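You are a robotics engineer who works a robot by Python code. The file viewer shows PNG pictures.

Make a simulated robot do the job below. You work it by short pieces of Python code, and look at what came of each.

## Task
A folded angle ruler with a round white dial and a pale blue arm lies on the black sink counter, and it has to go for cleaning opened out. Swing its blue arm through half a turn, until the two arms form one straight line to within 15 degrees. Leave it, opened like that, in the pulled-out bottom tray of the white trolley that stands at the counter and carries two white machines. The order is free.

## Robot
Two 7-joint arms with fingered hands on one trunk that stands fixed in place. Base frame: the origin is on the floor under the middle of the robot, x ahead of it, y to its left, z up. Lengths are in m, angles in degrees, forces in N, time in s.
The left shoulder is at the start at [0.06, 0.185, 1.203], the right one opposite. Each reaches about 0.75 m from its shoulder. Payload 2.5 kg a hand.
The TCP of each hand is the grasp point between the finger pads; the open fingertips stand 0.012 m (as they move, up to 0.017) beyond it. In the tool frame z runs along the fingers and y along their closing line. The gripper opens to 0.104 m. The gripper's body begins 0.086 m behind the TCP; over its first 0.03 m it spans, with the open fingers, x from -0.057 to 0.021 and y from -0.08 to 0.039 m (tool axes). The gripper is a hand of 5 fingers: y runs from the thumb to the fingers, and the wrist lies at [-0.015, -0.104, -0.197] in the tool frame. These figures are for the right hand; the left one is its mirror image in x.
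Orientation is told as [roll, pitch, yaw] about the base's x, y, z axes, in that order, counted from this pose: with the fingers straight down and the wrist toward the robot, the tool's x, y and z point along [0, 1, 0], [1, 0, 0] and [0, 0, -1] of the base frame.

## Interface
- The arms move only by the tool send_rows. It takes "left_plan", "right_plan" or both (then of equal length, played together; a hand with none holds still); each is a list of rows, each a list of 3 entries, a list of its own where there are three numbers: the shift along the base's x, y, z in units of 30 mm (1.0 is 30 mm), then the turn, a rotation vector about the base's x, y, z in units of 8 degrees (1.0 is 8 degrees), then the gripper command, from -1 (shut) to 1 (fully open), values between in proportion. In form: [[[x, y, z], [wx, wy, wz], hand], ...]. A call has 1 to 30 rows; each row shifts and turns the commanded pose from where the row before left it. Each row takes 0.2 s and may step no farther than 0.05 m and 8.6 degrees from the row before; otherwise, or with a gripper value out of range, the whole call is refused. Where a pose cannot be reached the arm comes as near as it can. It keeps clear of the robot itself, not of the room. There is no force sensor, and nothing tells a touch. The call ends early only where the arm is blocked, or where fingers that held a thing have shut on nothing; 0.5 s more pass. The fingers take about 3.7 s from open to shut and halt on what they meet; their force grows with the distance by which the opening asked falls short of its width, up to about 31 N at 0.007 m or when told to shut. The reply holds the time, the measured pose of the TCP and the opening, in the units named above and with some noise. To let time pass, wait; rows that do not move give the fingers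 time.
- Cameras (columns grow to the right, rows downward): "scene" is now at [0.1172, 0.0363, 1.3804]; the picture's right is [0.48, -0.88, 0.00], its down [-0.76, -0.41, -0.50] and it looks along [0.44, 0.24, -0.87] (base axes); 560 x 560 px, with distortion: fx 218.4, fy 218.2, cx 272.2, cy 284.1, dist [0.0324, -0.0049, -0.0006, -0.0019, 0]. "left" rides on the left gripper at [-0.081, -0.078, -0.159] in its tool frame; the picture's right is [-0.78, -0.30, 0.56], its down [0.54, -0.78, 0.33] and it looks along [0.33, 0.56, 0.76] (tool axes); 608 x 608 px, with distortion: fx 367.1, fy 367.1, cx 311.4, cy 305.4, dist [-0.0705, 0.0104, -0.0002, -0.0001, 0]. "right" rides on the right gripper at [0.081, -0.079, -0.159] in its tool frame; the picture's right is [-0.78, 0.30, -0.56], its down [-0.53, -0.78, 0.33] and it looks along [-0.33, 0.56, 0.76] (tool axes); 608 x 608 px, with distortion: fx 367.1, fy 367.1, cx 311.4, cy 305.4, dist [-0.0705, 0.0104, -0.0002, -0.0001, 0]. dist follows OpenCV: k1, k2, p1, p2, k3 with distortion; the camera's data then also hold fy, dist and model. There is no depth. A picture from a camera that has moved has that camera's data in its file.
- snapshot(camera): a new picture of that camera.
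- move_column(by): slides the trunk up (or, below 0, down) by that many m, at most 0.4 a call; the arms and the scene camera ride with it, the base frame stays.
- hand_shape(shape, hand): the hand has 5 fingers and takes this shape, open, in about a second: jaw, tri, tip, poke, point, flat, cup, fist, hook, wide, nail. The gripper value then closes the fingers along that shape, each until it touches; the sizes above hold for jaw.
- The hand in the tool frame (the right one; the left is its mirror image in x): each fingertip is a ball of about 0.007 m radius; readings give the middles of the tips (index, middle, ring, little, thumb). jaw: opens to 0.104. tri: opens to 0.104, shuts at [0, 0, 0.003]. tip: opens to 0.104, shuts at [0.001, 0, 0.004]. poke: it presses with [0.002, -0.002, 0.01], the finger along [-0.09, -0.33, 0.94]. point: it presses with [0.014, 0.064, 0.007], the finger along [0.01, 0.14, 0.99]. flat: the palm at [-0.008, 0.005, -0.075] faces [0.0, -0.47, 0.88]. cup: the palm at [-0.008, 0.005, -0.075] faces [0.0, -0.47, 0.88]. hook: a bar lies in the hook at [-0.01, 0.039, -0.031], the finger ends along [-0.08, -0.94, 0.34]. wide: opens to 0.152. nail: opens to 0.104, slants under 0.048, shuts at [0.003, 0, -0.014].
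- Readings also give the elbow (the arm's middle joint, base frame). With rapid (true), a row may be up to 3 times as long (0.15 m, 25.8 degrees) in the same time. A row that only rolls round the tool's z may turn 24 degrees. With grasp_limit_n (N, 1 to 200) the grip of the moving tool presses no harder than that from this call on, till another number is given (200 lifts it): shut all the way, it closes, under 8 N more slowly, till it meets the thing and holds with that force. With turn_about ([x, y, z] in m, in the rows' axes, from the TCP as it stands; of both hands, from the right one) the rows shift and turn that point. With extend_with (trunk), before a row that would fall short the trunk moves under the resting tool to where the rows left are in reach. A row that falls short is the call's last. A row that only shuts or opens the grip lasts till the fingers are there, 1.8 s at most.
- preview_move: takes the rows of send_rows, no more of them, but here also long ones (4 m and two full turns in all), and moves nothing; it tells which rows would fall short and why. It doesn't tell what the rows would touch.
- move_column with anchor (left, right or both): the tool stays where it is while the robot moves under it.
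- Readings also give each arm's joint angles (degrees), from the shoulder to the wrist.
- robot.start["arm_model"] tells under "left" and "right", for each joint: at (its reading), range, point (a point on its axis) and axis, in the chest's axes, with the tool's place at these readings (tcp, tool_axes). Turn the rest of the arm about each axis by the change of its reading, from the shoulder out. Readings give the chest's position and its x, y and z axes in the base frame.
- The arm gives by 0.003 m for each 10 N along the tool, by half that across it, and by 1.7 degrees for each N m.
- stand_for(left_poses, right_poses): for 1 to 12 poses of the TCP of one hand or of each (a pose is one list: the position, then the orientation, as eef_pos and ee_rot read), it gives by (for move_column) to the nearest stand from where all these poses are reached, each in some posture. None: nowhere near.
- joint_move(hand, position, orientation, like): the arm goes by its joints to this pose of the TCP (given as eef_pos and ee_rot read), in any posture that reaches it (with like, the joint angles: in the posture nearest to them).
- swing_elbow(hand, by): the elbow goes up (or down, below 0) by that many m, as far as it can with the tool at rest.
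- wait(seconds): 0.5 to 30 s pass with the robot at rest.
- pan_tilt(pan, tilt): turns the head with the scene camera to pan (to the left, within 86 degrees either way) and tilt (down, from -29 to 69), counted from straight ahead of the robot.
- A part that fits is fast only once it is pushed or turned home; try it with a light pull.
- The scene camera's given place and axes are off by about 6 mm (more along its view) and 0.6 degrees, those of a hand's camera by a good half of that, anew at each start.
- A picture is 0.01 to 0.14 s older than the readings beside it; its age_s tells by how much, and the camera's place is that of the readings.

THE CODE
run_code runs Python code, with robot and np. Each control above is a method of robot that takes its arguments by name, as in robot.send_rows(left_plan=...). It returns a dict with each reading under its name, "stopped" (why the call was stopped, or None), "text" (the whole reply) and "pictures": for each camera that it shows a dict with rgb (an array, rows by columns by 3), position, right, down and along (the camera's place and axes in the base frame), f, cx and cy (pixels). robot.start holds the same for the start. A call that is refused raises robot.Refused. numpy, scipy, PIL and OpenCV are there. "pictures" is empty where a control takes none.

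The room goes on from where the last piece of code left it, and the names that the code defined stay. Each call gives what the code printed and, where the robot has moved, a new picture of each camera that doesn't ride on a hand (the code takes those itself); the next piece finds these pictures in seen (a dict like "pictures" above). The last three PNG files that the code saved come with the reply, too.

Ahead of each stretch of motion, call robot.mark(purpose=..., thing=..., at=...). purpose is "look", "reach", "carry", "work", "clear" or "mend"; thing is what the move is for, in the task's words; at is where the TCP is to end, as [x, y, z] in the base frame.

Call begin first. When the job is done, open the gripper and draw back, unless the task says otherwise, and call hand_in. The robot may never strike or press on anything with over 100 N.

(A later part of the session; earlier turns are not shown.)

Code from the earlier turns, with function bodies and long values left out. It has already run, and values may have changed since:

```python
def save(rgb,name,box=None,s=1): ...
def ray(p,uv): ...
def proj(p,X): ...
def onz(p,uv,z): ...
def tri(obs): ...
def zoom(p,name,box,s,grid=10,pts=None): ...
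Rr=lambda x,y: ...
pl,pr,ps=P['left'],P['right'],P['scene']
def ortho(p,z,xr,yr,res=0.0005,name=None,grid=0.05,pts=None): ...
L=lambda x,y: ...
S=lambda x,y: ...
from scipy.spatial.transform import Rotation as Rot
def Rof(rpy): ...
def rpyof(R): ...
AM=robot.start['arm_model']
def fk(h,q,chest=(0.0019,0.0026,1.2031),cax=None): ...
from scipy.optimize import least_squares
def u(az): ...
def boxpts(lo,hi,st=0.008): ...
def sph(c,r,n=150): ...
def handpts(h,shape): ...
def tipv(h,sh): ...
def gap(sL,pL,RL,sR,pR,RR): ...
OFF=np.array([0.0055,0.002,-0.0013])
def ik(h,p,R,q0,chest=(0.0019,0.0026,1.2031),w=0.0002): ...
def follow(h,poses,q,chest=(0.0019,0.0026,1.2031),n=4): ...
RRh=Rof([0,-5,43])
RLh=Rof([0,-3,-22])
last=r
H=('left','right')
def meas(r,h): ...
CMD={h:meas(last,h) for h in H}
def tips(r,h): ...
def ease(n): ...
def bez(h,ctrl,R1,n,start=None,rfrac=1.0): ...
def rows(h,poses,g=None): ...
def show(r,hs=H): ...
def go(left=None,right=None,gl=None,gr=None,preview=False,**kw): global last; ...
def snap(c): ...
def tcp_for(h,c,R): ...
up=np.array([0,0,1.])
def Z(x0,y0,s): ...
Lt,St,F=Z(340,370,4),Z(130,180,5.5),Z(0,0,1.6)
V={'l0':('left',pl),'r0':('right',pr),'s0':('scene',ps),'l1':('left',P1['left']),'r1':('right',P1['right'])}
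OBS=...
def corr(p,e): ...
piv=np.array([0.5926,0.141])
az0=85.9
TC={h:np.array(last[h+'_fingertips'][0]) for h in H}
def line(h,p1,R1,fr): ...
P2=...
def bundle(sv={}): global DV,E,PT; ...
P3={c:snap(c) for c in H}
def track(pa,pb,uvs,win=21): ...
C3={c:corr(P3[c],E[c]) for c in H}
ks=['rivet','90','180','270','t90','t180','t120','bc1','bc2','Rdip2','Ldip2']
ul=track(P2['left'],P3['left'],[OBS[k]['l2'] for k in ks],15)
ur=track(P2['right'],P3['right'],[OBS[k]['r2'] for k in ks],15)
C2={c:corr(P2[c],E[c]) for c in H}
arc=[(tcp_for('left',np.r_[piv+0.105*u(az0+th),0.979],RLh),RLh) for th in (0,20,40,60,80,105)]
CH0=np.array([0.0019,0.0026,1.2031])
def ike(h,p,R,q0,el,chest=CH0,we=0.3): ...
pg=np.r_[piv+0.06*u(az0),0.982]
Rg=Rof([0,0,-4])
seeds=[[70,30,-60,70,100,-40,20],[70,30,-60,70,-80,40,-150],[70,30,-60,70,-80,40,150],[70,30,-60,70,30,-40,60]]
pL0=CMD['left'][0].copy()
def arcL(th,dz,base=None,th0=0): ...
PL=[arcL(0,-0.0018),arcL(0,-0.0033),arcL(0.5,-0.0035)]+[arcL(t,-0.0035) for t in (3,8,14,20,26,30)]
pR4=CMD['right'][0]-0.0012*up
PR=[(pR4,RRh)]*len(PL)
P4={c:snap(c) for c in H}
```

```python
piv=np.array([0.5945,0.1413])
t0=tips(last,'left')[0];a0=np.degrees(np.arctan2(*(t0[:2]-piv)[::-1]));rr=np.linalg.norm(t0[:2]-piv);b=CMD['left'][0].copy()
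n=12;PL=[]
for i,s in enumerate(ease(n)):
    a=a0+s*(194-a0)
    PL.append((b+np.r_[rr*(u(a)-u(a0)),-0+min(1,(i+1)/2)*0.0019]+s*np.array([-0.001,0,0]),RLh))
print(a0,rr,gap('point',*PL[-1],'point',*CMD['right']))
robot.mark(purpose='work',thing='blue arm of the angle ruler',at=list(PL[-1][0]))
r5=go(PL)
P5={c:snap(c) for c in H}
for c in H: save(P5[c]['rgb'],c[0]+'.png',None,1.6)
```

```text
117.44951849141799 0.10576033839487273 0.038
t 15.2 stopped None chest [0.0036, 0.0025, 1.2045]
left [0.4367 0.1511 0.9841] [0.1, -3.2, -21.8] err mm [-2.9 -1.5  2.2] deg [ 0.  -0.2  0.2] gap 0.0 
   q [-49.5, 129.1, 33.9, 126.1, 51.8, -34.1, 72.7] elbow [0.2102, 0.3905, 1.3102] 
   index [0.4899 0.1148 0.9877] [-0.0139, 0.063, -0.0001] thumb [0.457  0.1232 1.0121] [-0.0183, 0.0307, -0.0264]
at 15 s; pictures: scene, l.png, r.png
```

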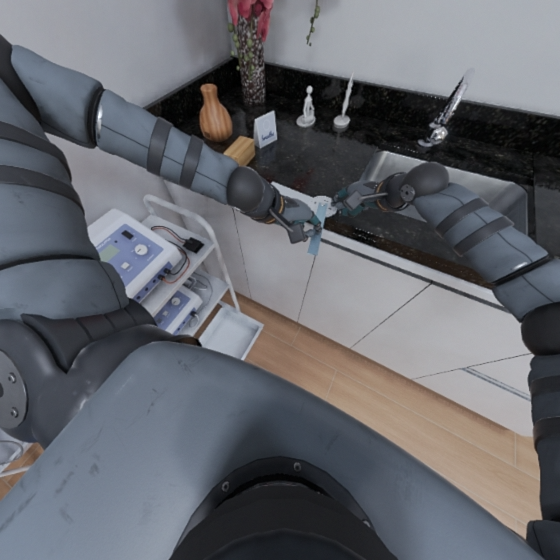

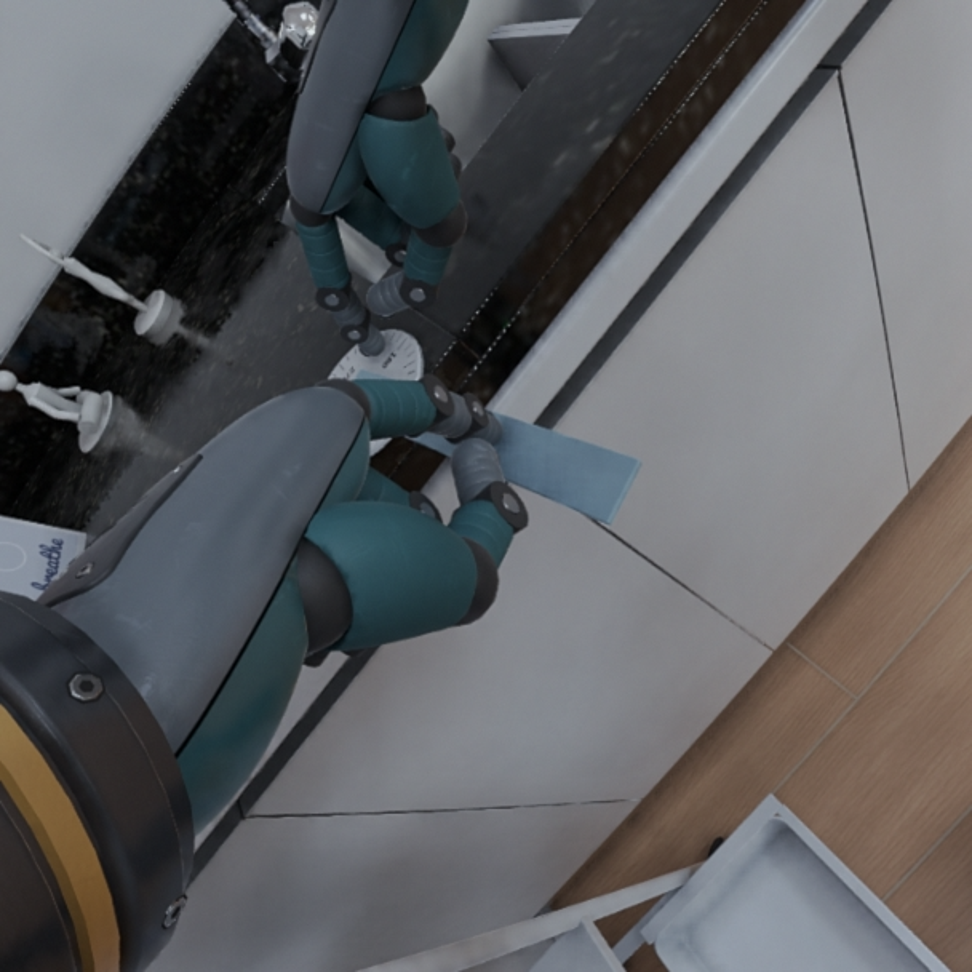

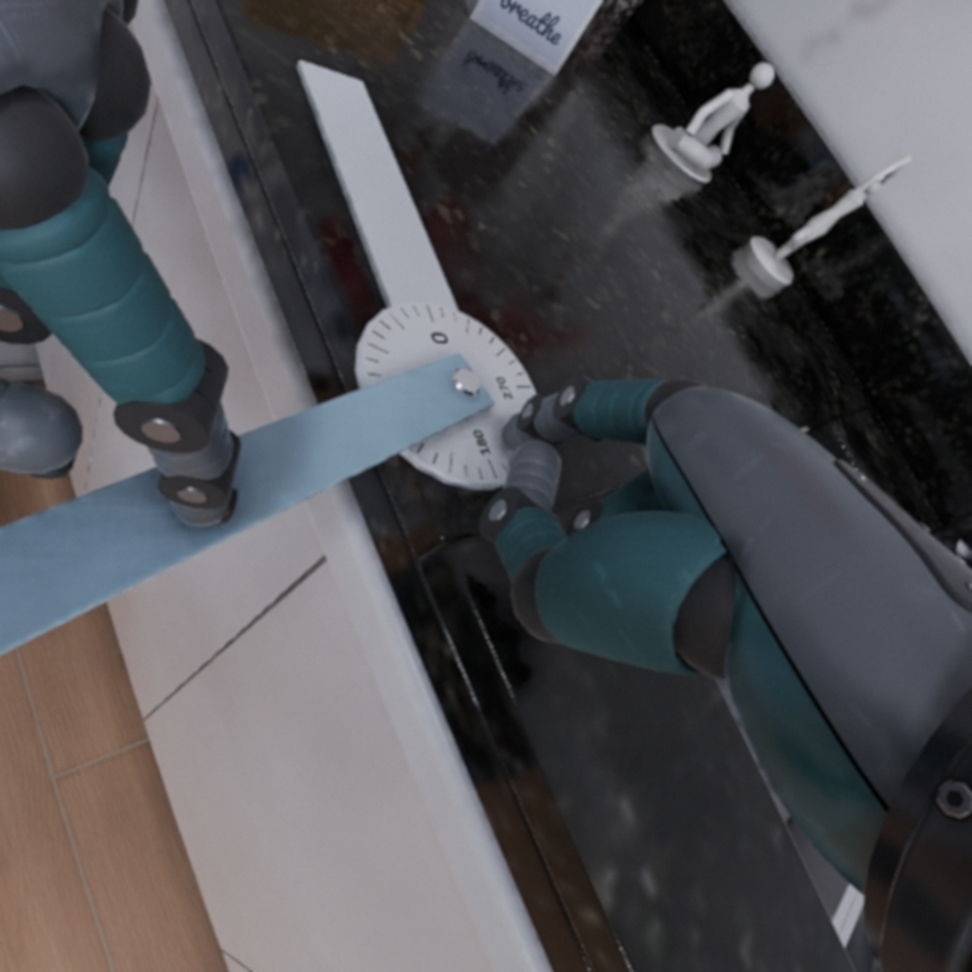

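```python
C5={c:corr(P5[c],E[c]) for c in H}
ortho(C5['right'],0.9775,(0.40,0.68),(0.05,0.35),0.0003,'r.png',0.02);
for rg_ in(0.055,0.065,0.075,0.09):
    print(rg_,[gap('nail',np.r_[piv+rg_*u(85.5),z],Rof([0,0,-4.5]),'point',*CMD['right']) for z in(0.98,1.0,1.03,1.06)])
def jpath(h,qa,qb,n=8):
    for s in np.linspace(0,1,n+1):
        p,R,j=fk(h,qa+(qb-qa)*s);print('  ',round(s,2),(p+OFF).round(3),rpyof(R).round(),'el',j[3].round(2),gap('nail',p+OFF,R,'point',*CMD['right']))
qa=follow('left',[(np.array([0.45,0.19,1.04]),RLh)],last['left_joint angles'])
for el in([0.27,0.35,1.2],[0.26,0.28,1.07]):
    qb,e=ike('left',np.r_[piv+0.07*u(85.5),1.04],Rof([0,0,-4.5]),[70,30,-60,70,30,-40,60],np.array(el));print(qb.round());jpath('left',qa,qb)
```

```text
0.055 [0.025, 0.03, 0.042, 0.044]
0.065 [0.031, 0.036, 0.049, 0.054]
0.075 [0.039, 0.043, 0.055, 0.064]
0.09 [0.051, 0.055, 0.066, 0.079]
left [0.45 0.19 1.04] [  0.  -3. -22.] q [-34. 126.  27. 121.  82. -31.  44.] err 0.000 elbow [0.165 0.398 1.332]
[ 88.  43. -79.  76.  68. -67.  31.]
   0.0 [0.45 0.19 1.04] [  0.  -3. -22.] el [0.16 0.4  1.33] 0.066
   0.12 [0.473 0.294 1.068] [ 0. -8. -6.] el [0.11 0.43 1.31] 0.133
   0.25 [0.472 0.37  1.068] [ -4. -10.   7.] el [0.08 0.45 1.27] 0.184
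   0.38 [0.471 0.405 1.043] [-10.  -8.  15.] el [0.07 0.45 1.23] 0.214
   0.5 [0.484 0.399 1.009] [-15.  -5.  18.] el [0.09 0.45 1.18] 0.213
   0.62 [0.51  0.36  0.985] [-18.  -1.  15.] el [0.13 0.44 1.15] 0.185
   0.75 [0.542 0.305 0.981] [-17.   1.   9.] el [0.18 0.42 1.14] 0.138
   0.88 [0.573 0.25  0.999] [-11.   1.   2.] el [0.23 0.39 1.16] 0.088
   1.0 [0.6   0.211 1.04 ] [ 0.  0. -4.] el [0.27 0.35 1.2 ] 0.058
[ 60.  20. -18.  76.  28. -93.   8.]
   0.0 [0.45 0.19 1.04] [  0.  -3. -22.] el [0.16 0.4  1.33] 0.066
   0.12 [0.485 0.293 1.083] [  5. -11. -10.] el [0.12 0.43 1.3 ] 0.131
   0.25 [0.491 0.382 1.1  ] [  6. -16.   1.] el [0.09 0.45 1.25] 0.181
   0.38 [0.487 0.442 1.085] [  3. -17.  11.] el [0.08 0.46 1.19] 0.217
   0.5 [0.492 0.462 1.05 ] [ -0. -15.  17.] el [0.09 0.44 1.13] 0.227
   0.62 [0.513 0.44  1.014] [ -3. -10.  17.] el [0.13 0.42 1.09] 0.21
   0.75 [0.546 0.383 0.994] [-5. -6. 13.] el [0.18 0.38 1.06] 0.167
   0.88 [0.579 0.302 1.003] [-4. -2.  5.] el [0.24 0.33 1.07] 0.108
   1.0 [0.6   0.211 1.04 ] [-0. -0. -4.] el [0.29 0.27 1.09] 0.058
at 15 s; pictures: r.png
```

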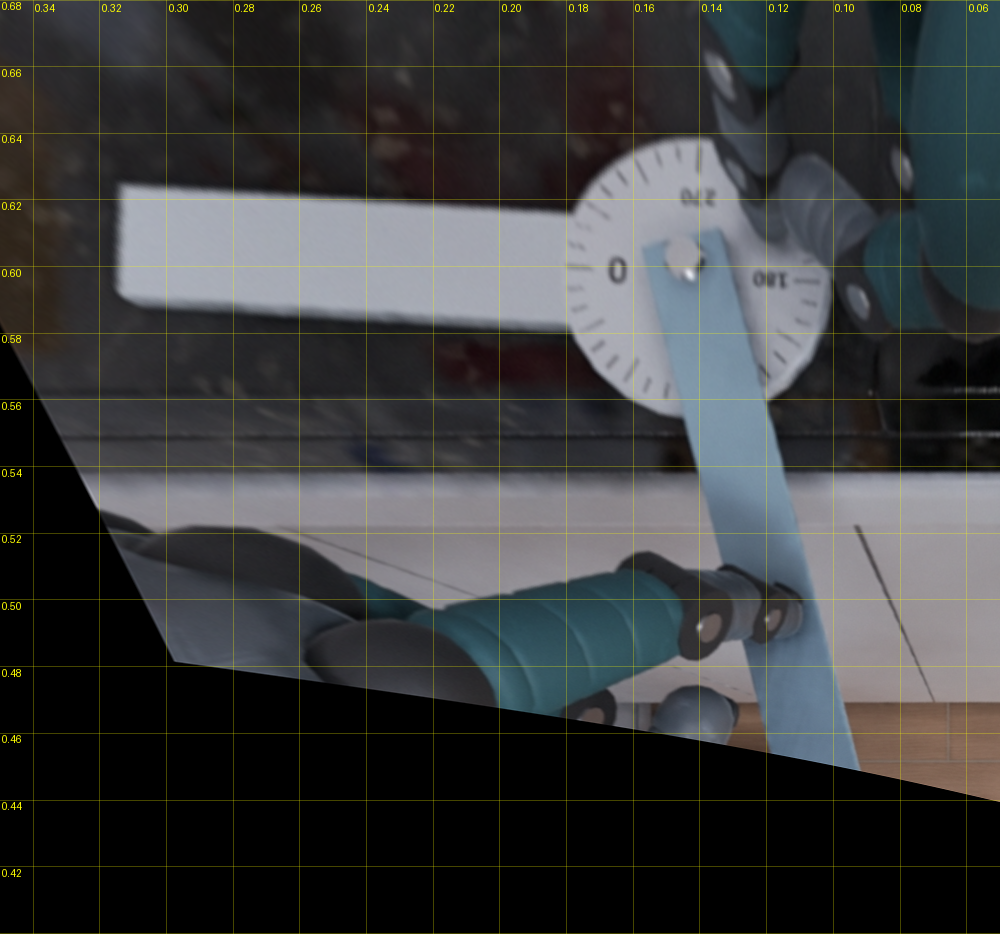

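```python
pW=pL0+np.array([0.003,0,-0.0067])
b=CMD['left'][0]
PL=bez('left',[b+0.035*up,pW+0.045*up,pW+0.007*up],RLh,9)+[(pW+0.003*up,RLh),(pW,RLh)]
print([(p+R@TC['left']).round(3).tolist() for p,R in PL])
robot.mark(purpose='reach',thing='white arm of the angle ruler (to hold it)',at=list(pW))
r6=go(PL)
P6={c:snap(c) for c in H}
for c in H: save(P6[c]['rgb'],c[0]+'.png',None,1.6)
```

```text
[[0.493, 0.118, 0.991], [0.499, 0.125, 0.999], [0.513, 0.141, 1.007], [0.535, 0.167, 1.012], [0.56, 0.196, 1.013], [0.582, 0.221, 1.009], [0.596, 0.238, 1.001], [0.602, 0.245, 0.993], [0.603, 0.246, 0.987], [0.603, 0.246, 0.983], [0.603, 0.246, 0.98]]
t 17.8 stopped None chest [0.0034, 0.0018, 1.203]
left [0.5505 0.283  0.9809] [0.0, -3.3, -21.8] err mm [-0.4  0.7  4.1] deg [-0.1 -0.3  0.2] gap 0.0 
   q [-59.1, 127.4, 35.0, 85.3, 118.4, -23.5, -7.9] elbow [0.2178, 0.3956, 1.2769] 
   index [0.6039 0.2468 0.9857] [-0.0138, 0.0632, -0.0012] thumb [0.5708 0.2552 1.009 ] [-0.0183, 0.0307, -0.0264]
at 18 s; pictures: scene, l.png, r.png
```

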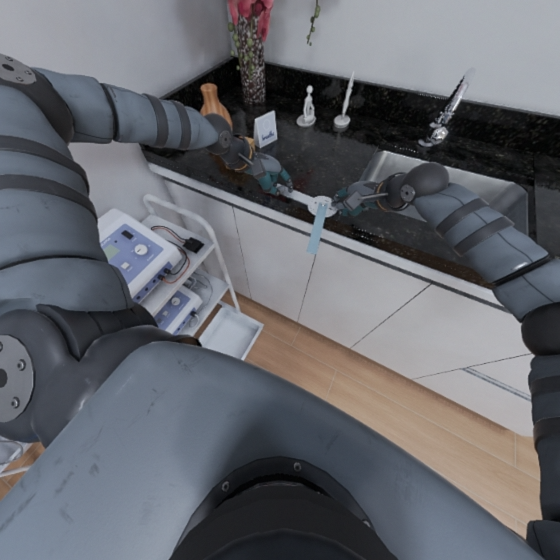

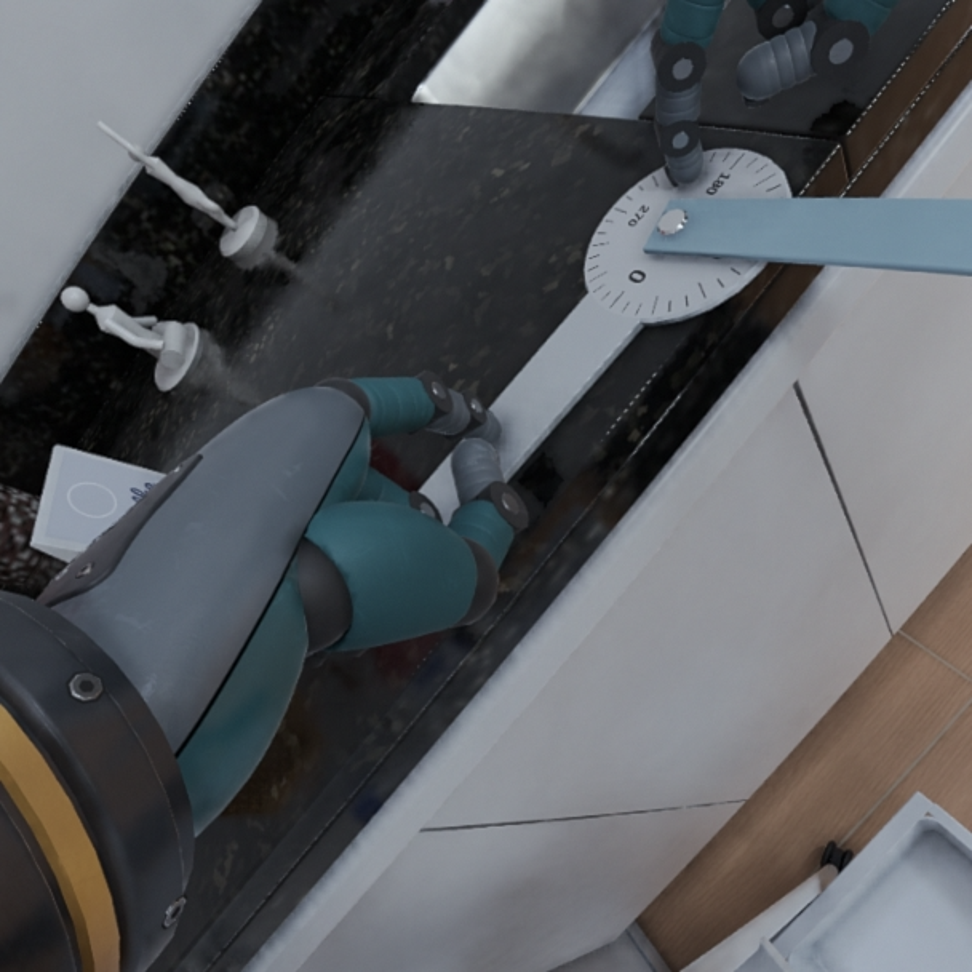

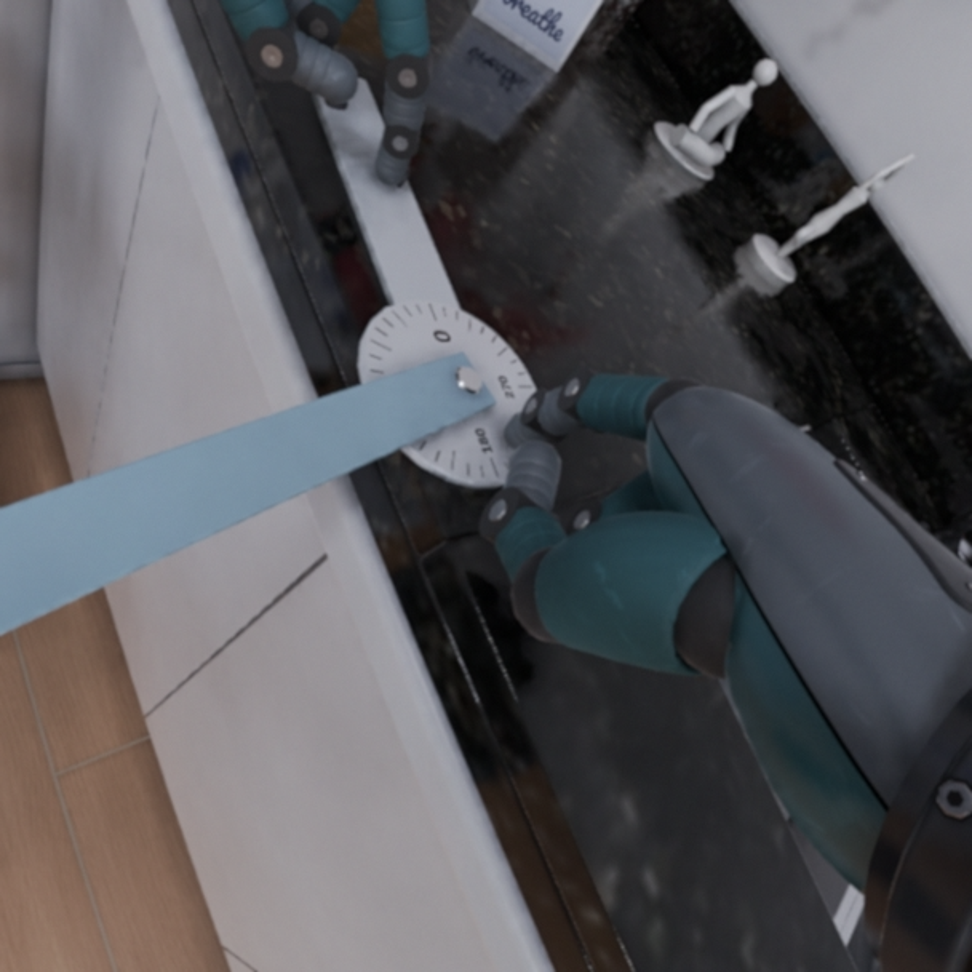

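```python
C6={c:corr(P6[c],E[c]) for c in H}
a=(onz(C6['left'],F(965,199),0.9812)+onz(C6['left'],F(965,267),0.9812))/2
b_=(onz(C6['right'],F(0,508),0.9812)+onz(C6['right'],F(0,630),0.9812))/2
pv=tri([(C6['left'],F(672,220)),(C6['right'],F(469,378))]);print(pv)
azb=[np.degrees(np.arctan2(*(x[:2]-pv[0][:2])[::-1]))%360 for x in(a,b_)];print(azb)
piv=pv[0][:2]
RR2=Rof([0,-3,30]);TC['right']=np.array([0.0142,0.062,0.0003])
def rpose(az,z,r=0.125): return (np.r_[piv+r*u(az),z]-RR2@TC['right'],RR2)
a_s=np.mean(azb)-13
pe=rpose(a_s,0.979)[0];b=CMD['right'][0]
PR=bez('right',[b+0.045*up,pe+0.065*up,pe],RR2,11)
print([(p+R@TC['right']).round(3).tolist() for p,R in PR]);print([gap('point',*CMD['left'],'point',*x) for x in PR])
robot.mark(purpose='reach',thing='blue arm of the angle ruler',at=list(pe))
r7=go([(pW-0.001*up,RLh)]*len(PR),PR)
P7={c:snap(c) for c in H}
for c in H: save(P7[c]['rgb'],c[0]+'.png',None,1.6)
```

```text
(array([0.5942, 0.1422, 0.9841]), [0.0003, 0.0003])
[np.float64(193.3107455185334), np.float64(192.92607523768115)]
[[0.605, 0.119, 0.987], [0.601, 0.12, 0.996], [0.591, 0.121, 1.005], [0.574, 0.125, 1.014], [0.551, 0.129, 1.02], [0.525, 0.133, 1.022], [0.501, 0.138, 1.018], [0.484, 0.141, 1.01], [0.473, 0.142, 0.998], [0.47, 0.142, 0.987], [0.469, 0.142, 0.979]]
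[0.101, 0.101, 0.101, 0.099, 0.098, 0.098, 0.083, 0.076, 0.074, 0.076, 0.079]
t 20.5 stopped None chest [0.0043, 0.0018, 1.2028]
left [0.5504 0.2823 0.9798] [0.0, -3.7, -21.8] err mm [-0.5 -0.   4. ] deg [-0.3 -0.6  0.2] gap 0.0 
   q [-59.4, 127.2, 35.2, 85.2, 118.4, -22.9, -8.0] elbow [0.2193, 0.3951, 1.2789] 
   index [0.603  0.2454 0.9844] [-0.0147, 0.0627, -0.0006] thumb [0.5705 0.2546 1.0081] [-0.0183, 0.0307, -0.0264]
right [0.4222 0.0972 0.9758] [0.0, -3.0, 30.0] err mm [-0.5 -1.5 -0.3] deg [-0. -0.  0.] gap 0.0 
   q [76.1, 13.7, -83.7, 108.1, -138.0, 78.5, -115.7] elbow [0.3192, -0.2329, 1.1422] 
   index [0.4684 0.1395 0.9787] [0.0135, 0.0612, 0.0003] thumb [0.4379 0.1275 1.0042] [0.0184, 0.0302, -0.0269]
at 20 s; pictures: scene, l.png, r.png
```

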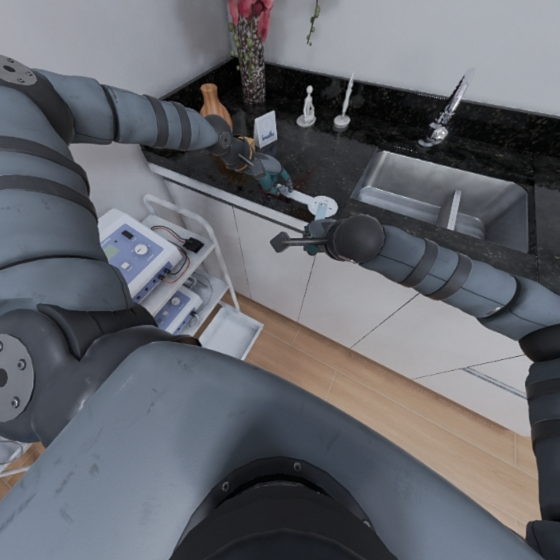

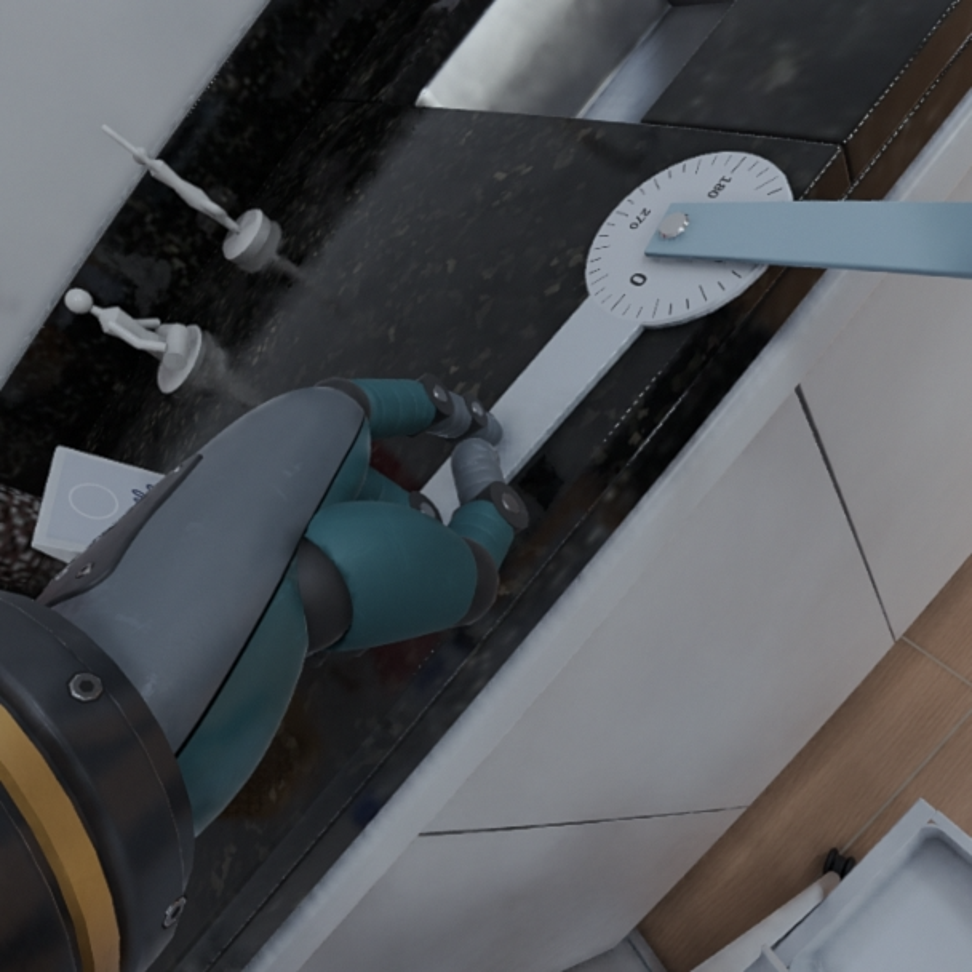

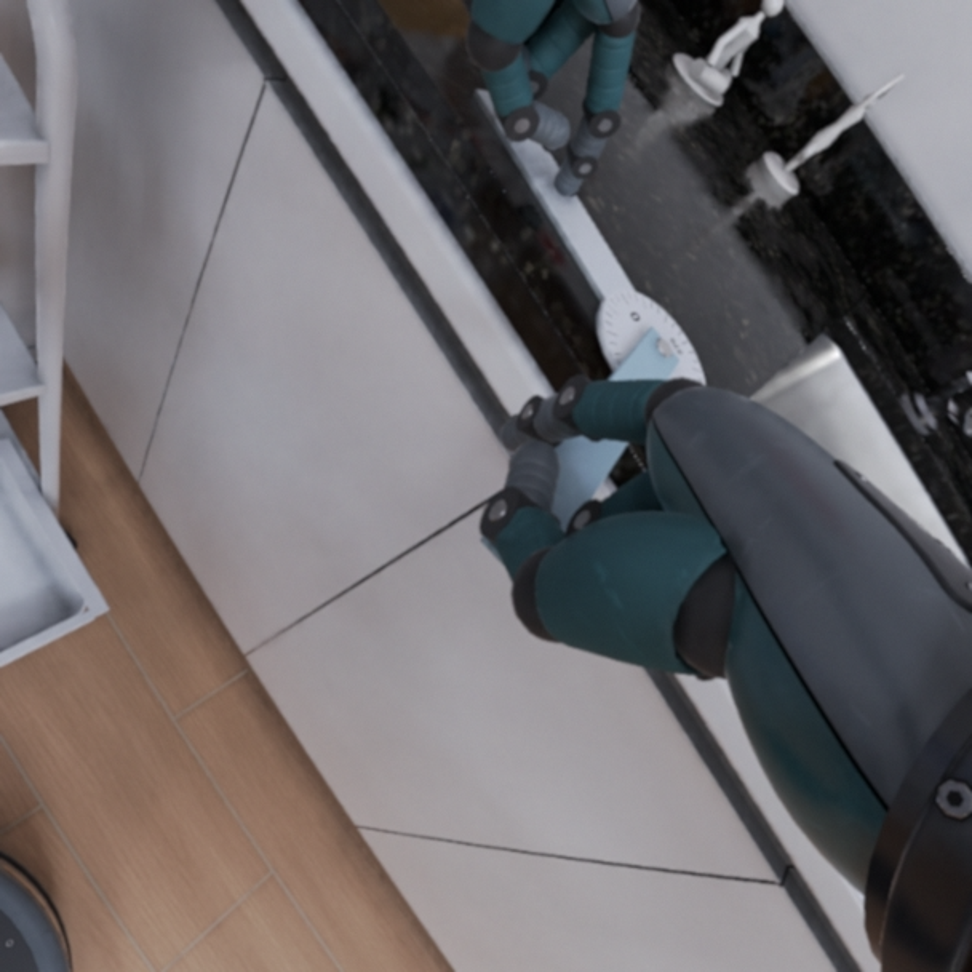

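```python
n=16;PR=[]
for s in ease(n):
    a=a_s+s*(256.3-a_s); PR.append(rpose(a,np.interp(a,[215,236],[0.979,0.9838])))
print([(p+R@TC['right']).round(3).tolist() for p,R in PR])
robot.mark(purpose='work',thing='blue arm of the angle ruler',at=list(PR[-1][0]))
r8=go(None,PR)
P8={c:snap(c) for c in H}
for c in H: save(P8[c]['rgb'],c[0]+'.png',None,1.6)
ortho(corr(P8['left'],E['left']),0.980,(0.48,0.70),(-0.06,0.33),0.00035,'o.png',0.02);
```

```text
[[0.469, 0.137, 0.979], [0.47, 0.131, 0.979], [0.471, 0.122, 0.979], [0.473, 0.112, 0.979], [0.476, 0.101, 0.979], [0.481, 0.089, 0.979], [0.488, 0.077, 0.979], [0.496, 0.065, 0.98], [0.505, 0.054, 0.981], [0.516, 0.045, 0.983], [0.526, 0.037, 0.984], [0.536, 0.031, 0.984], [0.546, 0.027, 0.984], [0.554, 0.024, 0.984], [0.56, 0.022, 0.984], [0.565, 0.021, 0.984]]
t 24.2 stopped None chest [0.004, 0.002, 1.2026]
right [ 0.5156 -0.0263  0.9799] [0.0, -3.0, 30.0] err mm [-2.5 -3.8 -1. ] deg [0. 0. 0.] gap 0.0 
   q [78.0, 33.3, -80.5, 98.7, -123.8, 61.6, -140.6] elbow [0.2926, -0.3157, 1.157] 
   index [0.5618 0.016  0.9828] [0.0135, 0.0612, 0.0003] thumb [0.5313 0.004  1.0083] [0.0184, 0.0302, -0.0269]
at 24 s; pictures: scene, l.png, r.png, o.png
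```

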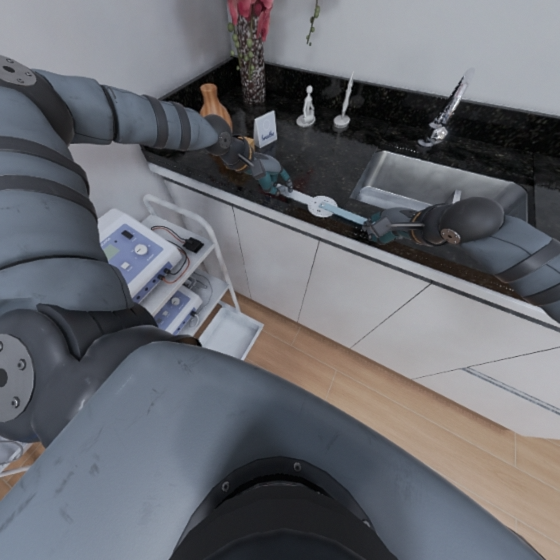

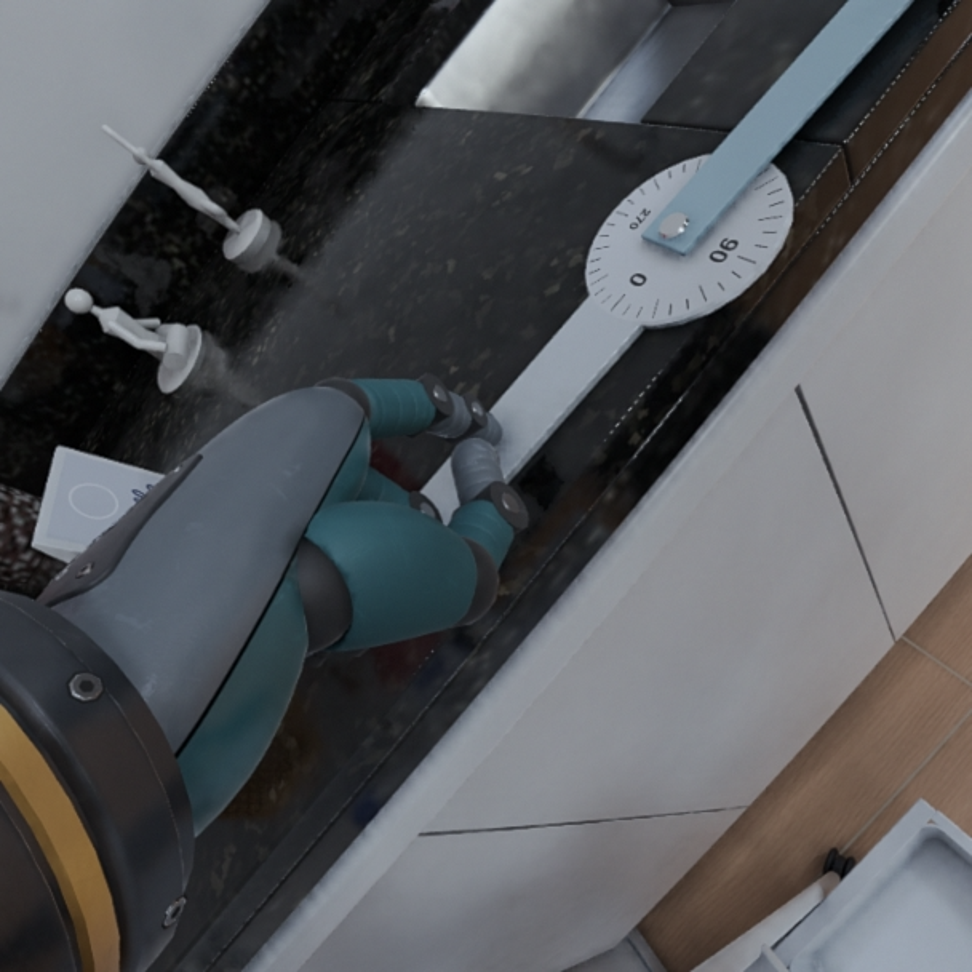

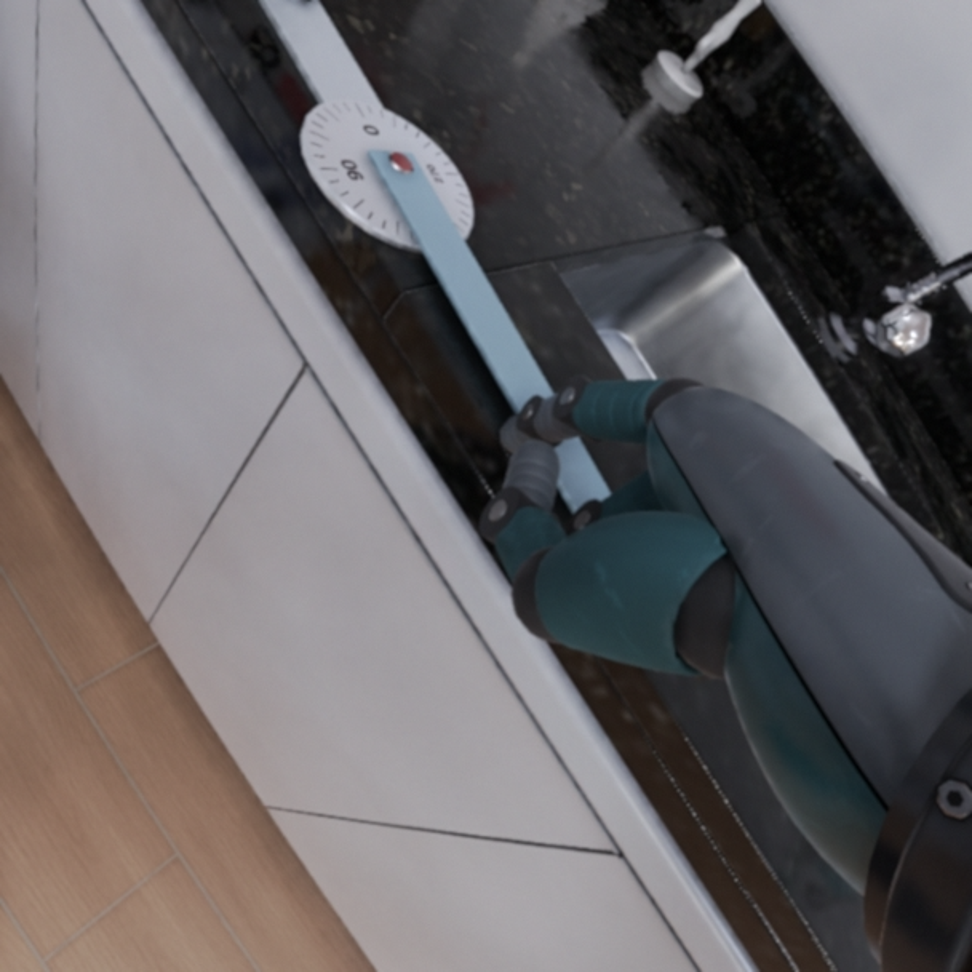

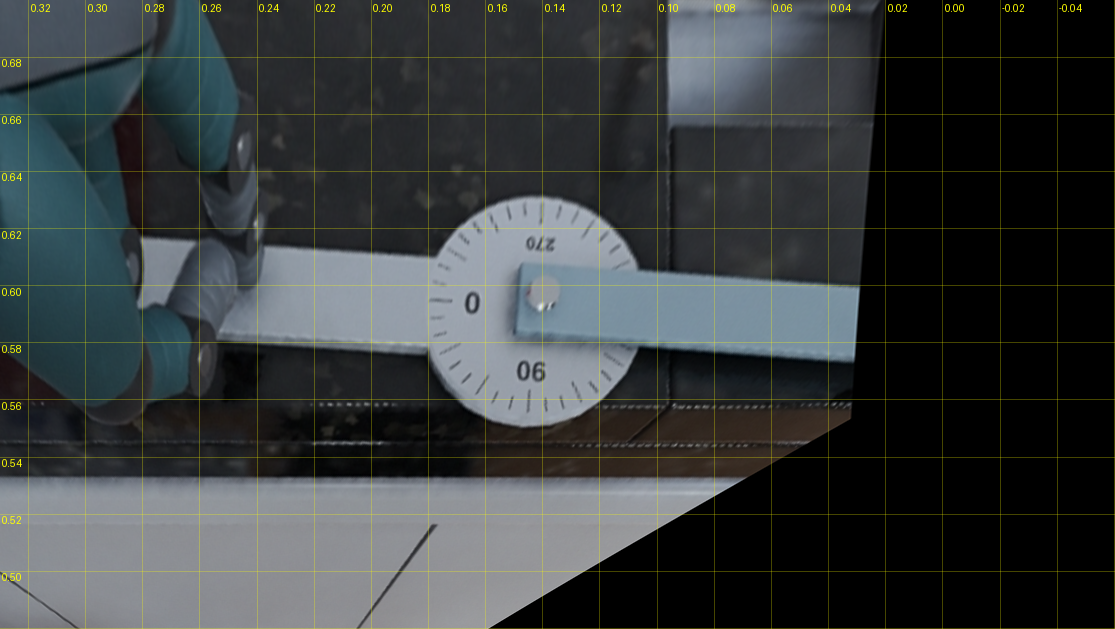

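```python
zoom(P5['left'],'l.png',(330,480,608,608),4,20)
zoom(P7['right'],'r.png',(0,60,130,430),3.2,20)
def enh(p,name,box,s,lo,hi):
    q=dict(p);q['rgb']=np.clip((p['rgb'].astype(float)-lo)*255/(hi-lo),0,255).astype(np.uint8);zoom(q,name,box,s,20)
enh(pl,'o.png',(440,385,608,608),5,95,195)
```

```text
at 24 s; pictures: l.png, r.png, o.png
```

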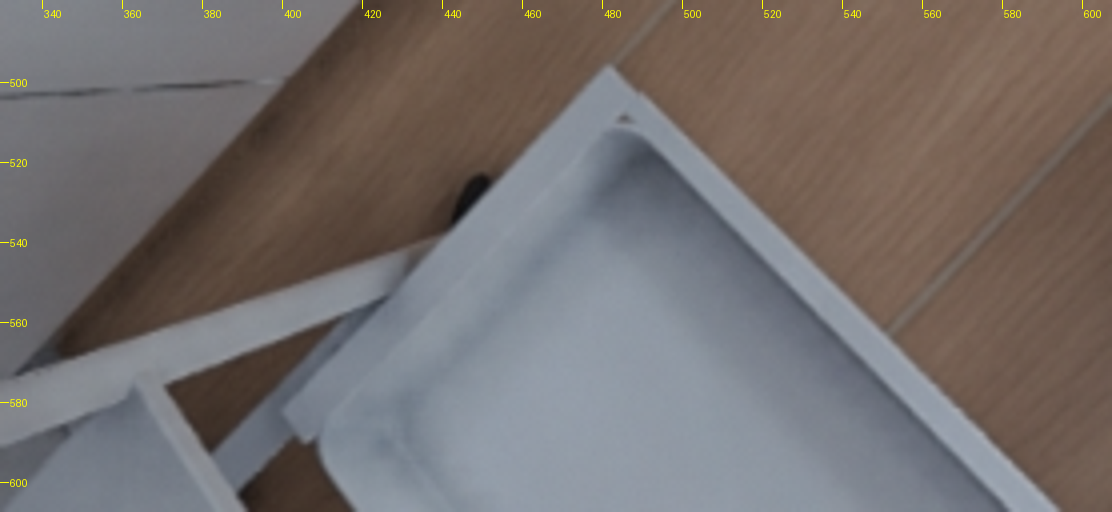

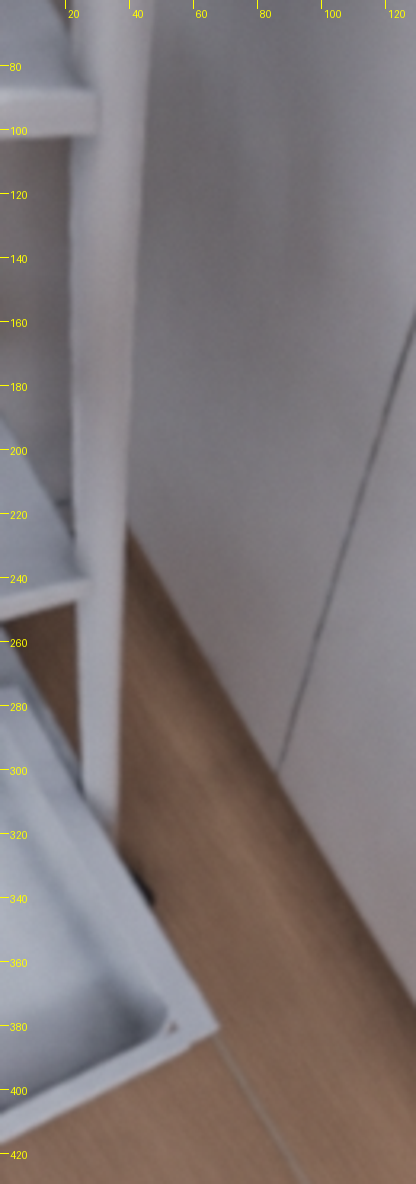

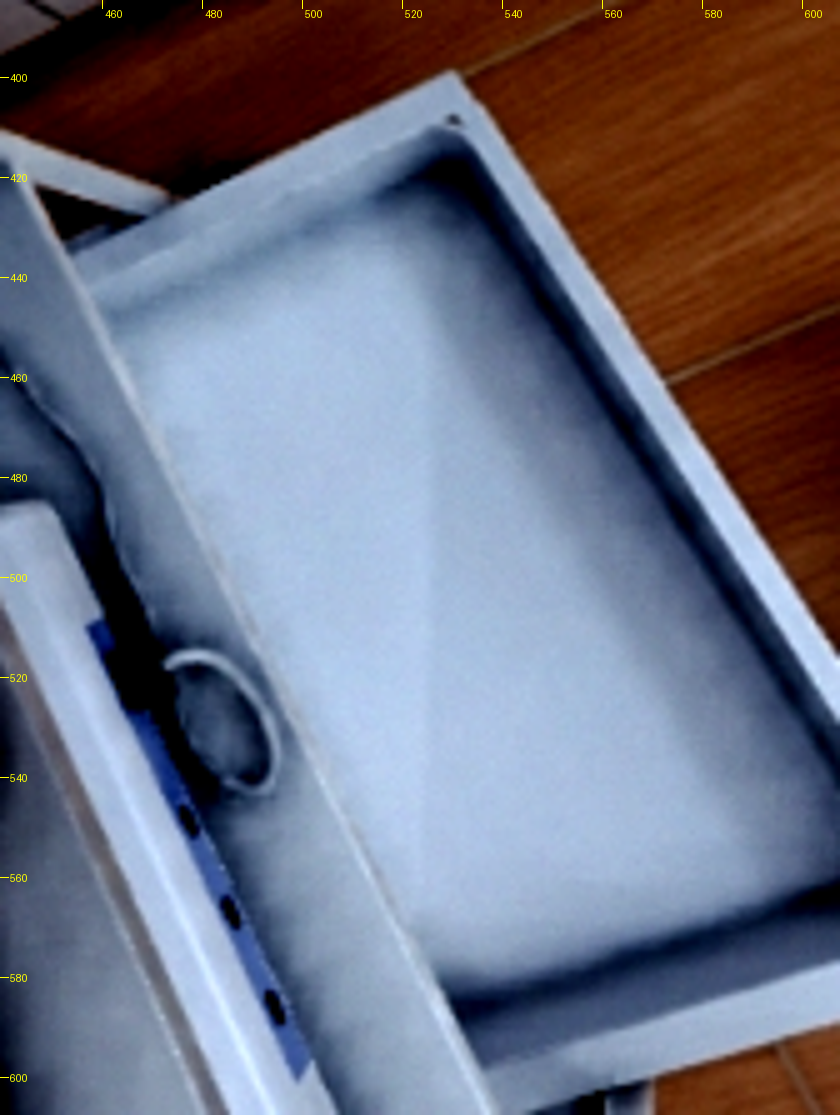

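```python
L5,R7,Lo=Z(330,480,4),Z(0,60,3.2),Z(440,385,5)
V['l5']=('left',P5['left']);V['r7']=('right',P7['right'])
for k in('Rdip2','Rpip2','Ldip2','Rdip1','Ldip1'): OBS.pop(k,None)
OBS['traycorner'].update(l5=L5(608,63),r7=R7(221,1028),l0=Lo(454,69))
OBS['trayhole']={'l5':L5(625,119),'r7':R7(173,1028),'l0':Lo(454,120)}
OBS['railend']={'l5':L5(282,411),'r7':R7(19,688)}
OBS['midshelf'].update(l5=L5(136,382))
OBS['fighead'].update(l5=F(6,381),r7=F(772,5))
bundle({'l2':0.003,'r2':0.003,'l5':0.001})
def CV(v):
    c,p=V[v];q=corr(p,E[c]+np.r_[0,0,0,DV[v][3:]]);q['position']=q['position']+DV[v][:3];return q
zr=PT['traycorner'][2]
ortho(CV('l0'),zr,(-0.05,0.55),(0.2,0.65),0.0006,'l.png');
ortho(CV('l5'),zr,(-0.05,0.55),(0.2,0.65),0.0006,'r.png');
ortho(CV('s0'),zr,(-0.05,0.55),(0.2,0.65),0.0006,'s.png');
```

```text
rms 0.23104997317005213 {'left': array([ 0.    ,  0.0001, -0.0048, -0.0003, -0.0024,  0.0029]), 'right': array([-0.0004, -0.0003,  0.0033, -0.0011,  0.0003,  0.0002]), 'scene': array([ 0.0002,  0.0038, -0.0139, -0.0083, -0.0028, -0.0033])}
{'l0': array([ 0.0004, -0.0002, -0.0001,  0.0014,  0.0018,  0.0005]), 'r0': array([0.0002, 0.0001, 0.    , 0.0003, 0.0001, 0.0005]), 's0': array([-0.0002, -0.0001,  0.    , -0.0005, -0.0002, -0.0002]), 'l1': array([-0.0001,  0.0003,  0.0001, -0.001 , -0.0009,  0.0008]), 'r1': array([-0.0001, -0.0002, -0.0003, -0.0017, -0.0011, -0.0015]), 'l2': array([-0.0014, -0.0001, -0.0016, -0.0003, -0.0033, -0.0037]), 'r2': array([ 0.0003,  0.    , -0.0014, -0.0049,  0.0005,  0.0019]), 'l5': array([-0.0005,  0.0001,  0.0006, -0.0013, -0.0036, -0.0018]), 'r7': array([0.0001, 0.0001, 0.0002, 0.0014, 0.001 , 0.0009])}
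rivet [0.5946 0.1411 0.9829] [0.5946 0.1428 0.9842]
90 [0.5718 0.1426 0.9775] [0.5718 0.1443 0.9791]
180 [0.5931 0.1182 0.9776] [0.5938 0.1197 0.9774]
270 [0.6173 0.1392 0.9775] [0.6175 0.1408 0.9779]
t90 [0.5609 0.1434 0.9776] [0.5611 0.1452 0.9781]
t180 [0.5926 0.1074 0.9773] [0.5933 0.1085 0.9773]
t120 [0.5645 0.1262 0.9773] [0.5648 0.1276 0.9778]
bc1 [0.6061 0.1326 0.9804] [0.6065 0.1343 0.9806]
bc2 [0.5823 0.1344 0.9805] [0.5827 0.136  0.9808]
bend_far [0.6182 0.31   0.9815] [0.6172 0.3098 0.9849]
bend_near [0.5942 0.3104 0.982 ] [0.5929 0.3119 0.9838]
wend_near [0.5903 0.3114 0.9774] [0.5887 0.3128 0.979 ]
fighead [0.9876 0.3694 1.065 ] [0.9923 0.3707 1.0629]
traycorner [0.4379 0.2681 0.2383] [0.437  0.2632 0.271 ]
midshelf [0.4421 0.4384 0.5317] [0.4433 0.4307 0.5497]
knob [0.272  0.5323 0.9112] [0.2769 0.5184 0.9266]
plug [0.2721 0.4799 0.8415] [0.2774 0.4689 0.8589]
trayhole [0.4156 0.282  0.2375] [0.4172 0.2821 0.2214]
railend [0.4273 0.4998 0.3099] [ 0.4686  0.6429 -0.0063]
at 24 s; pictures: l.png, r.png, s.png
```

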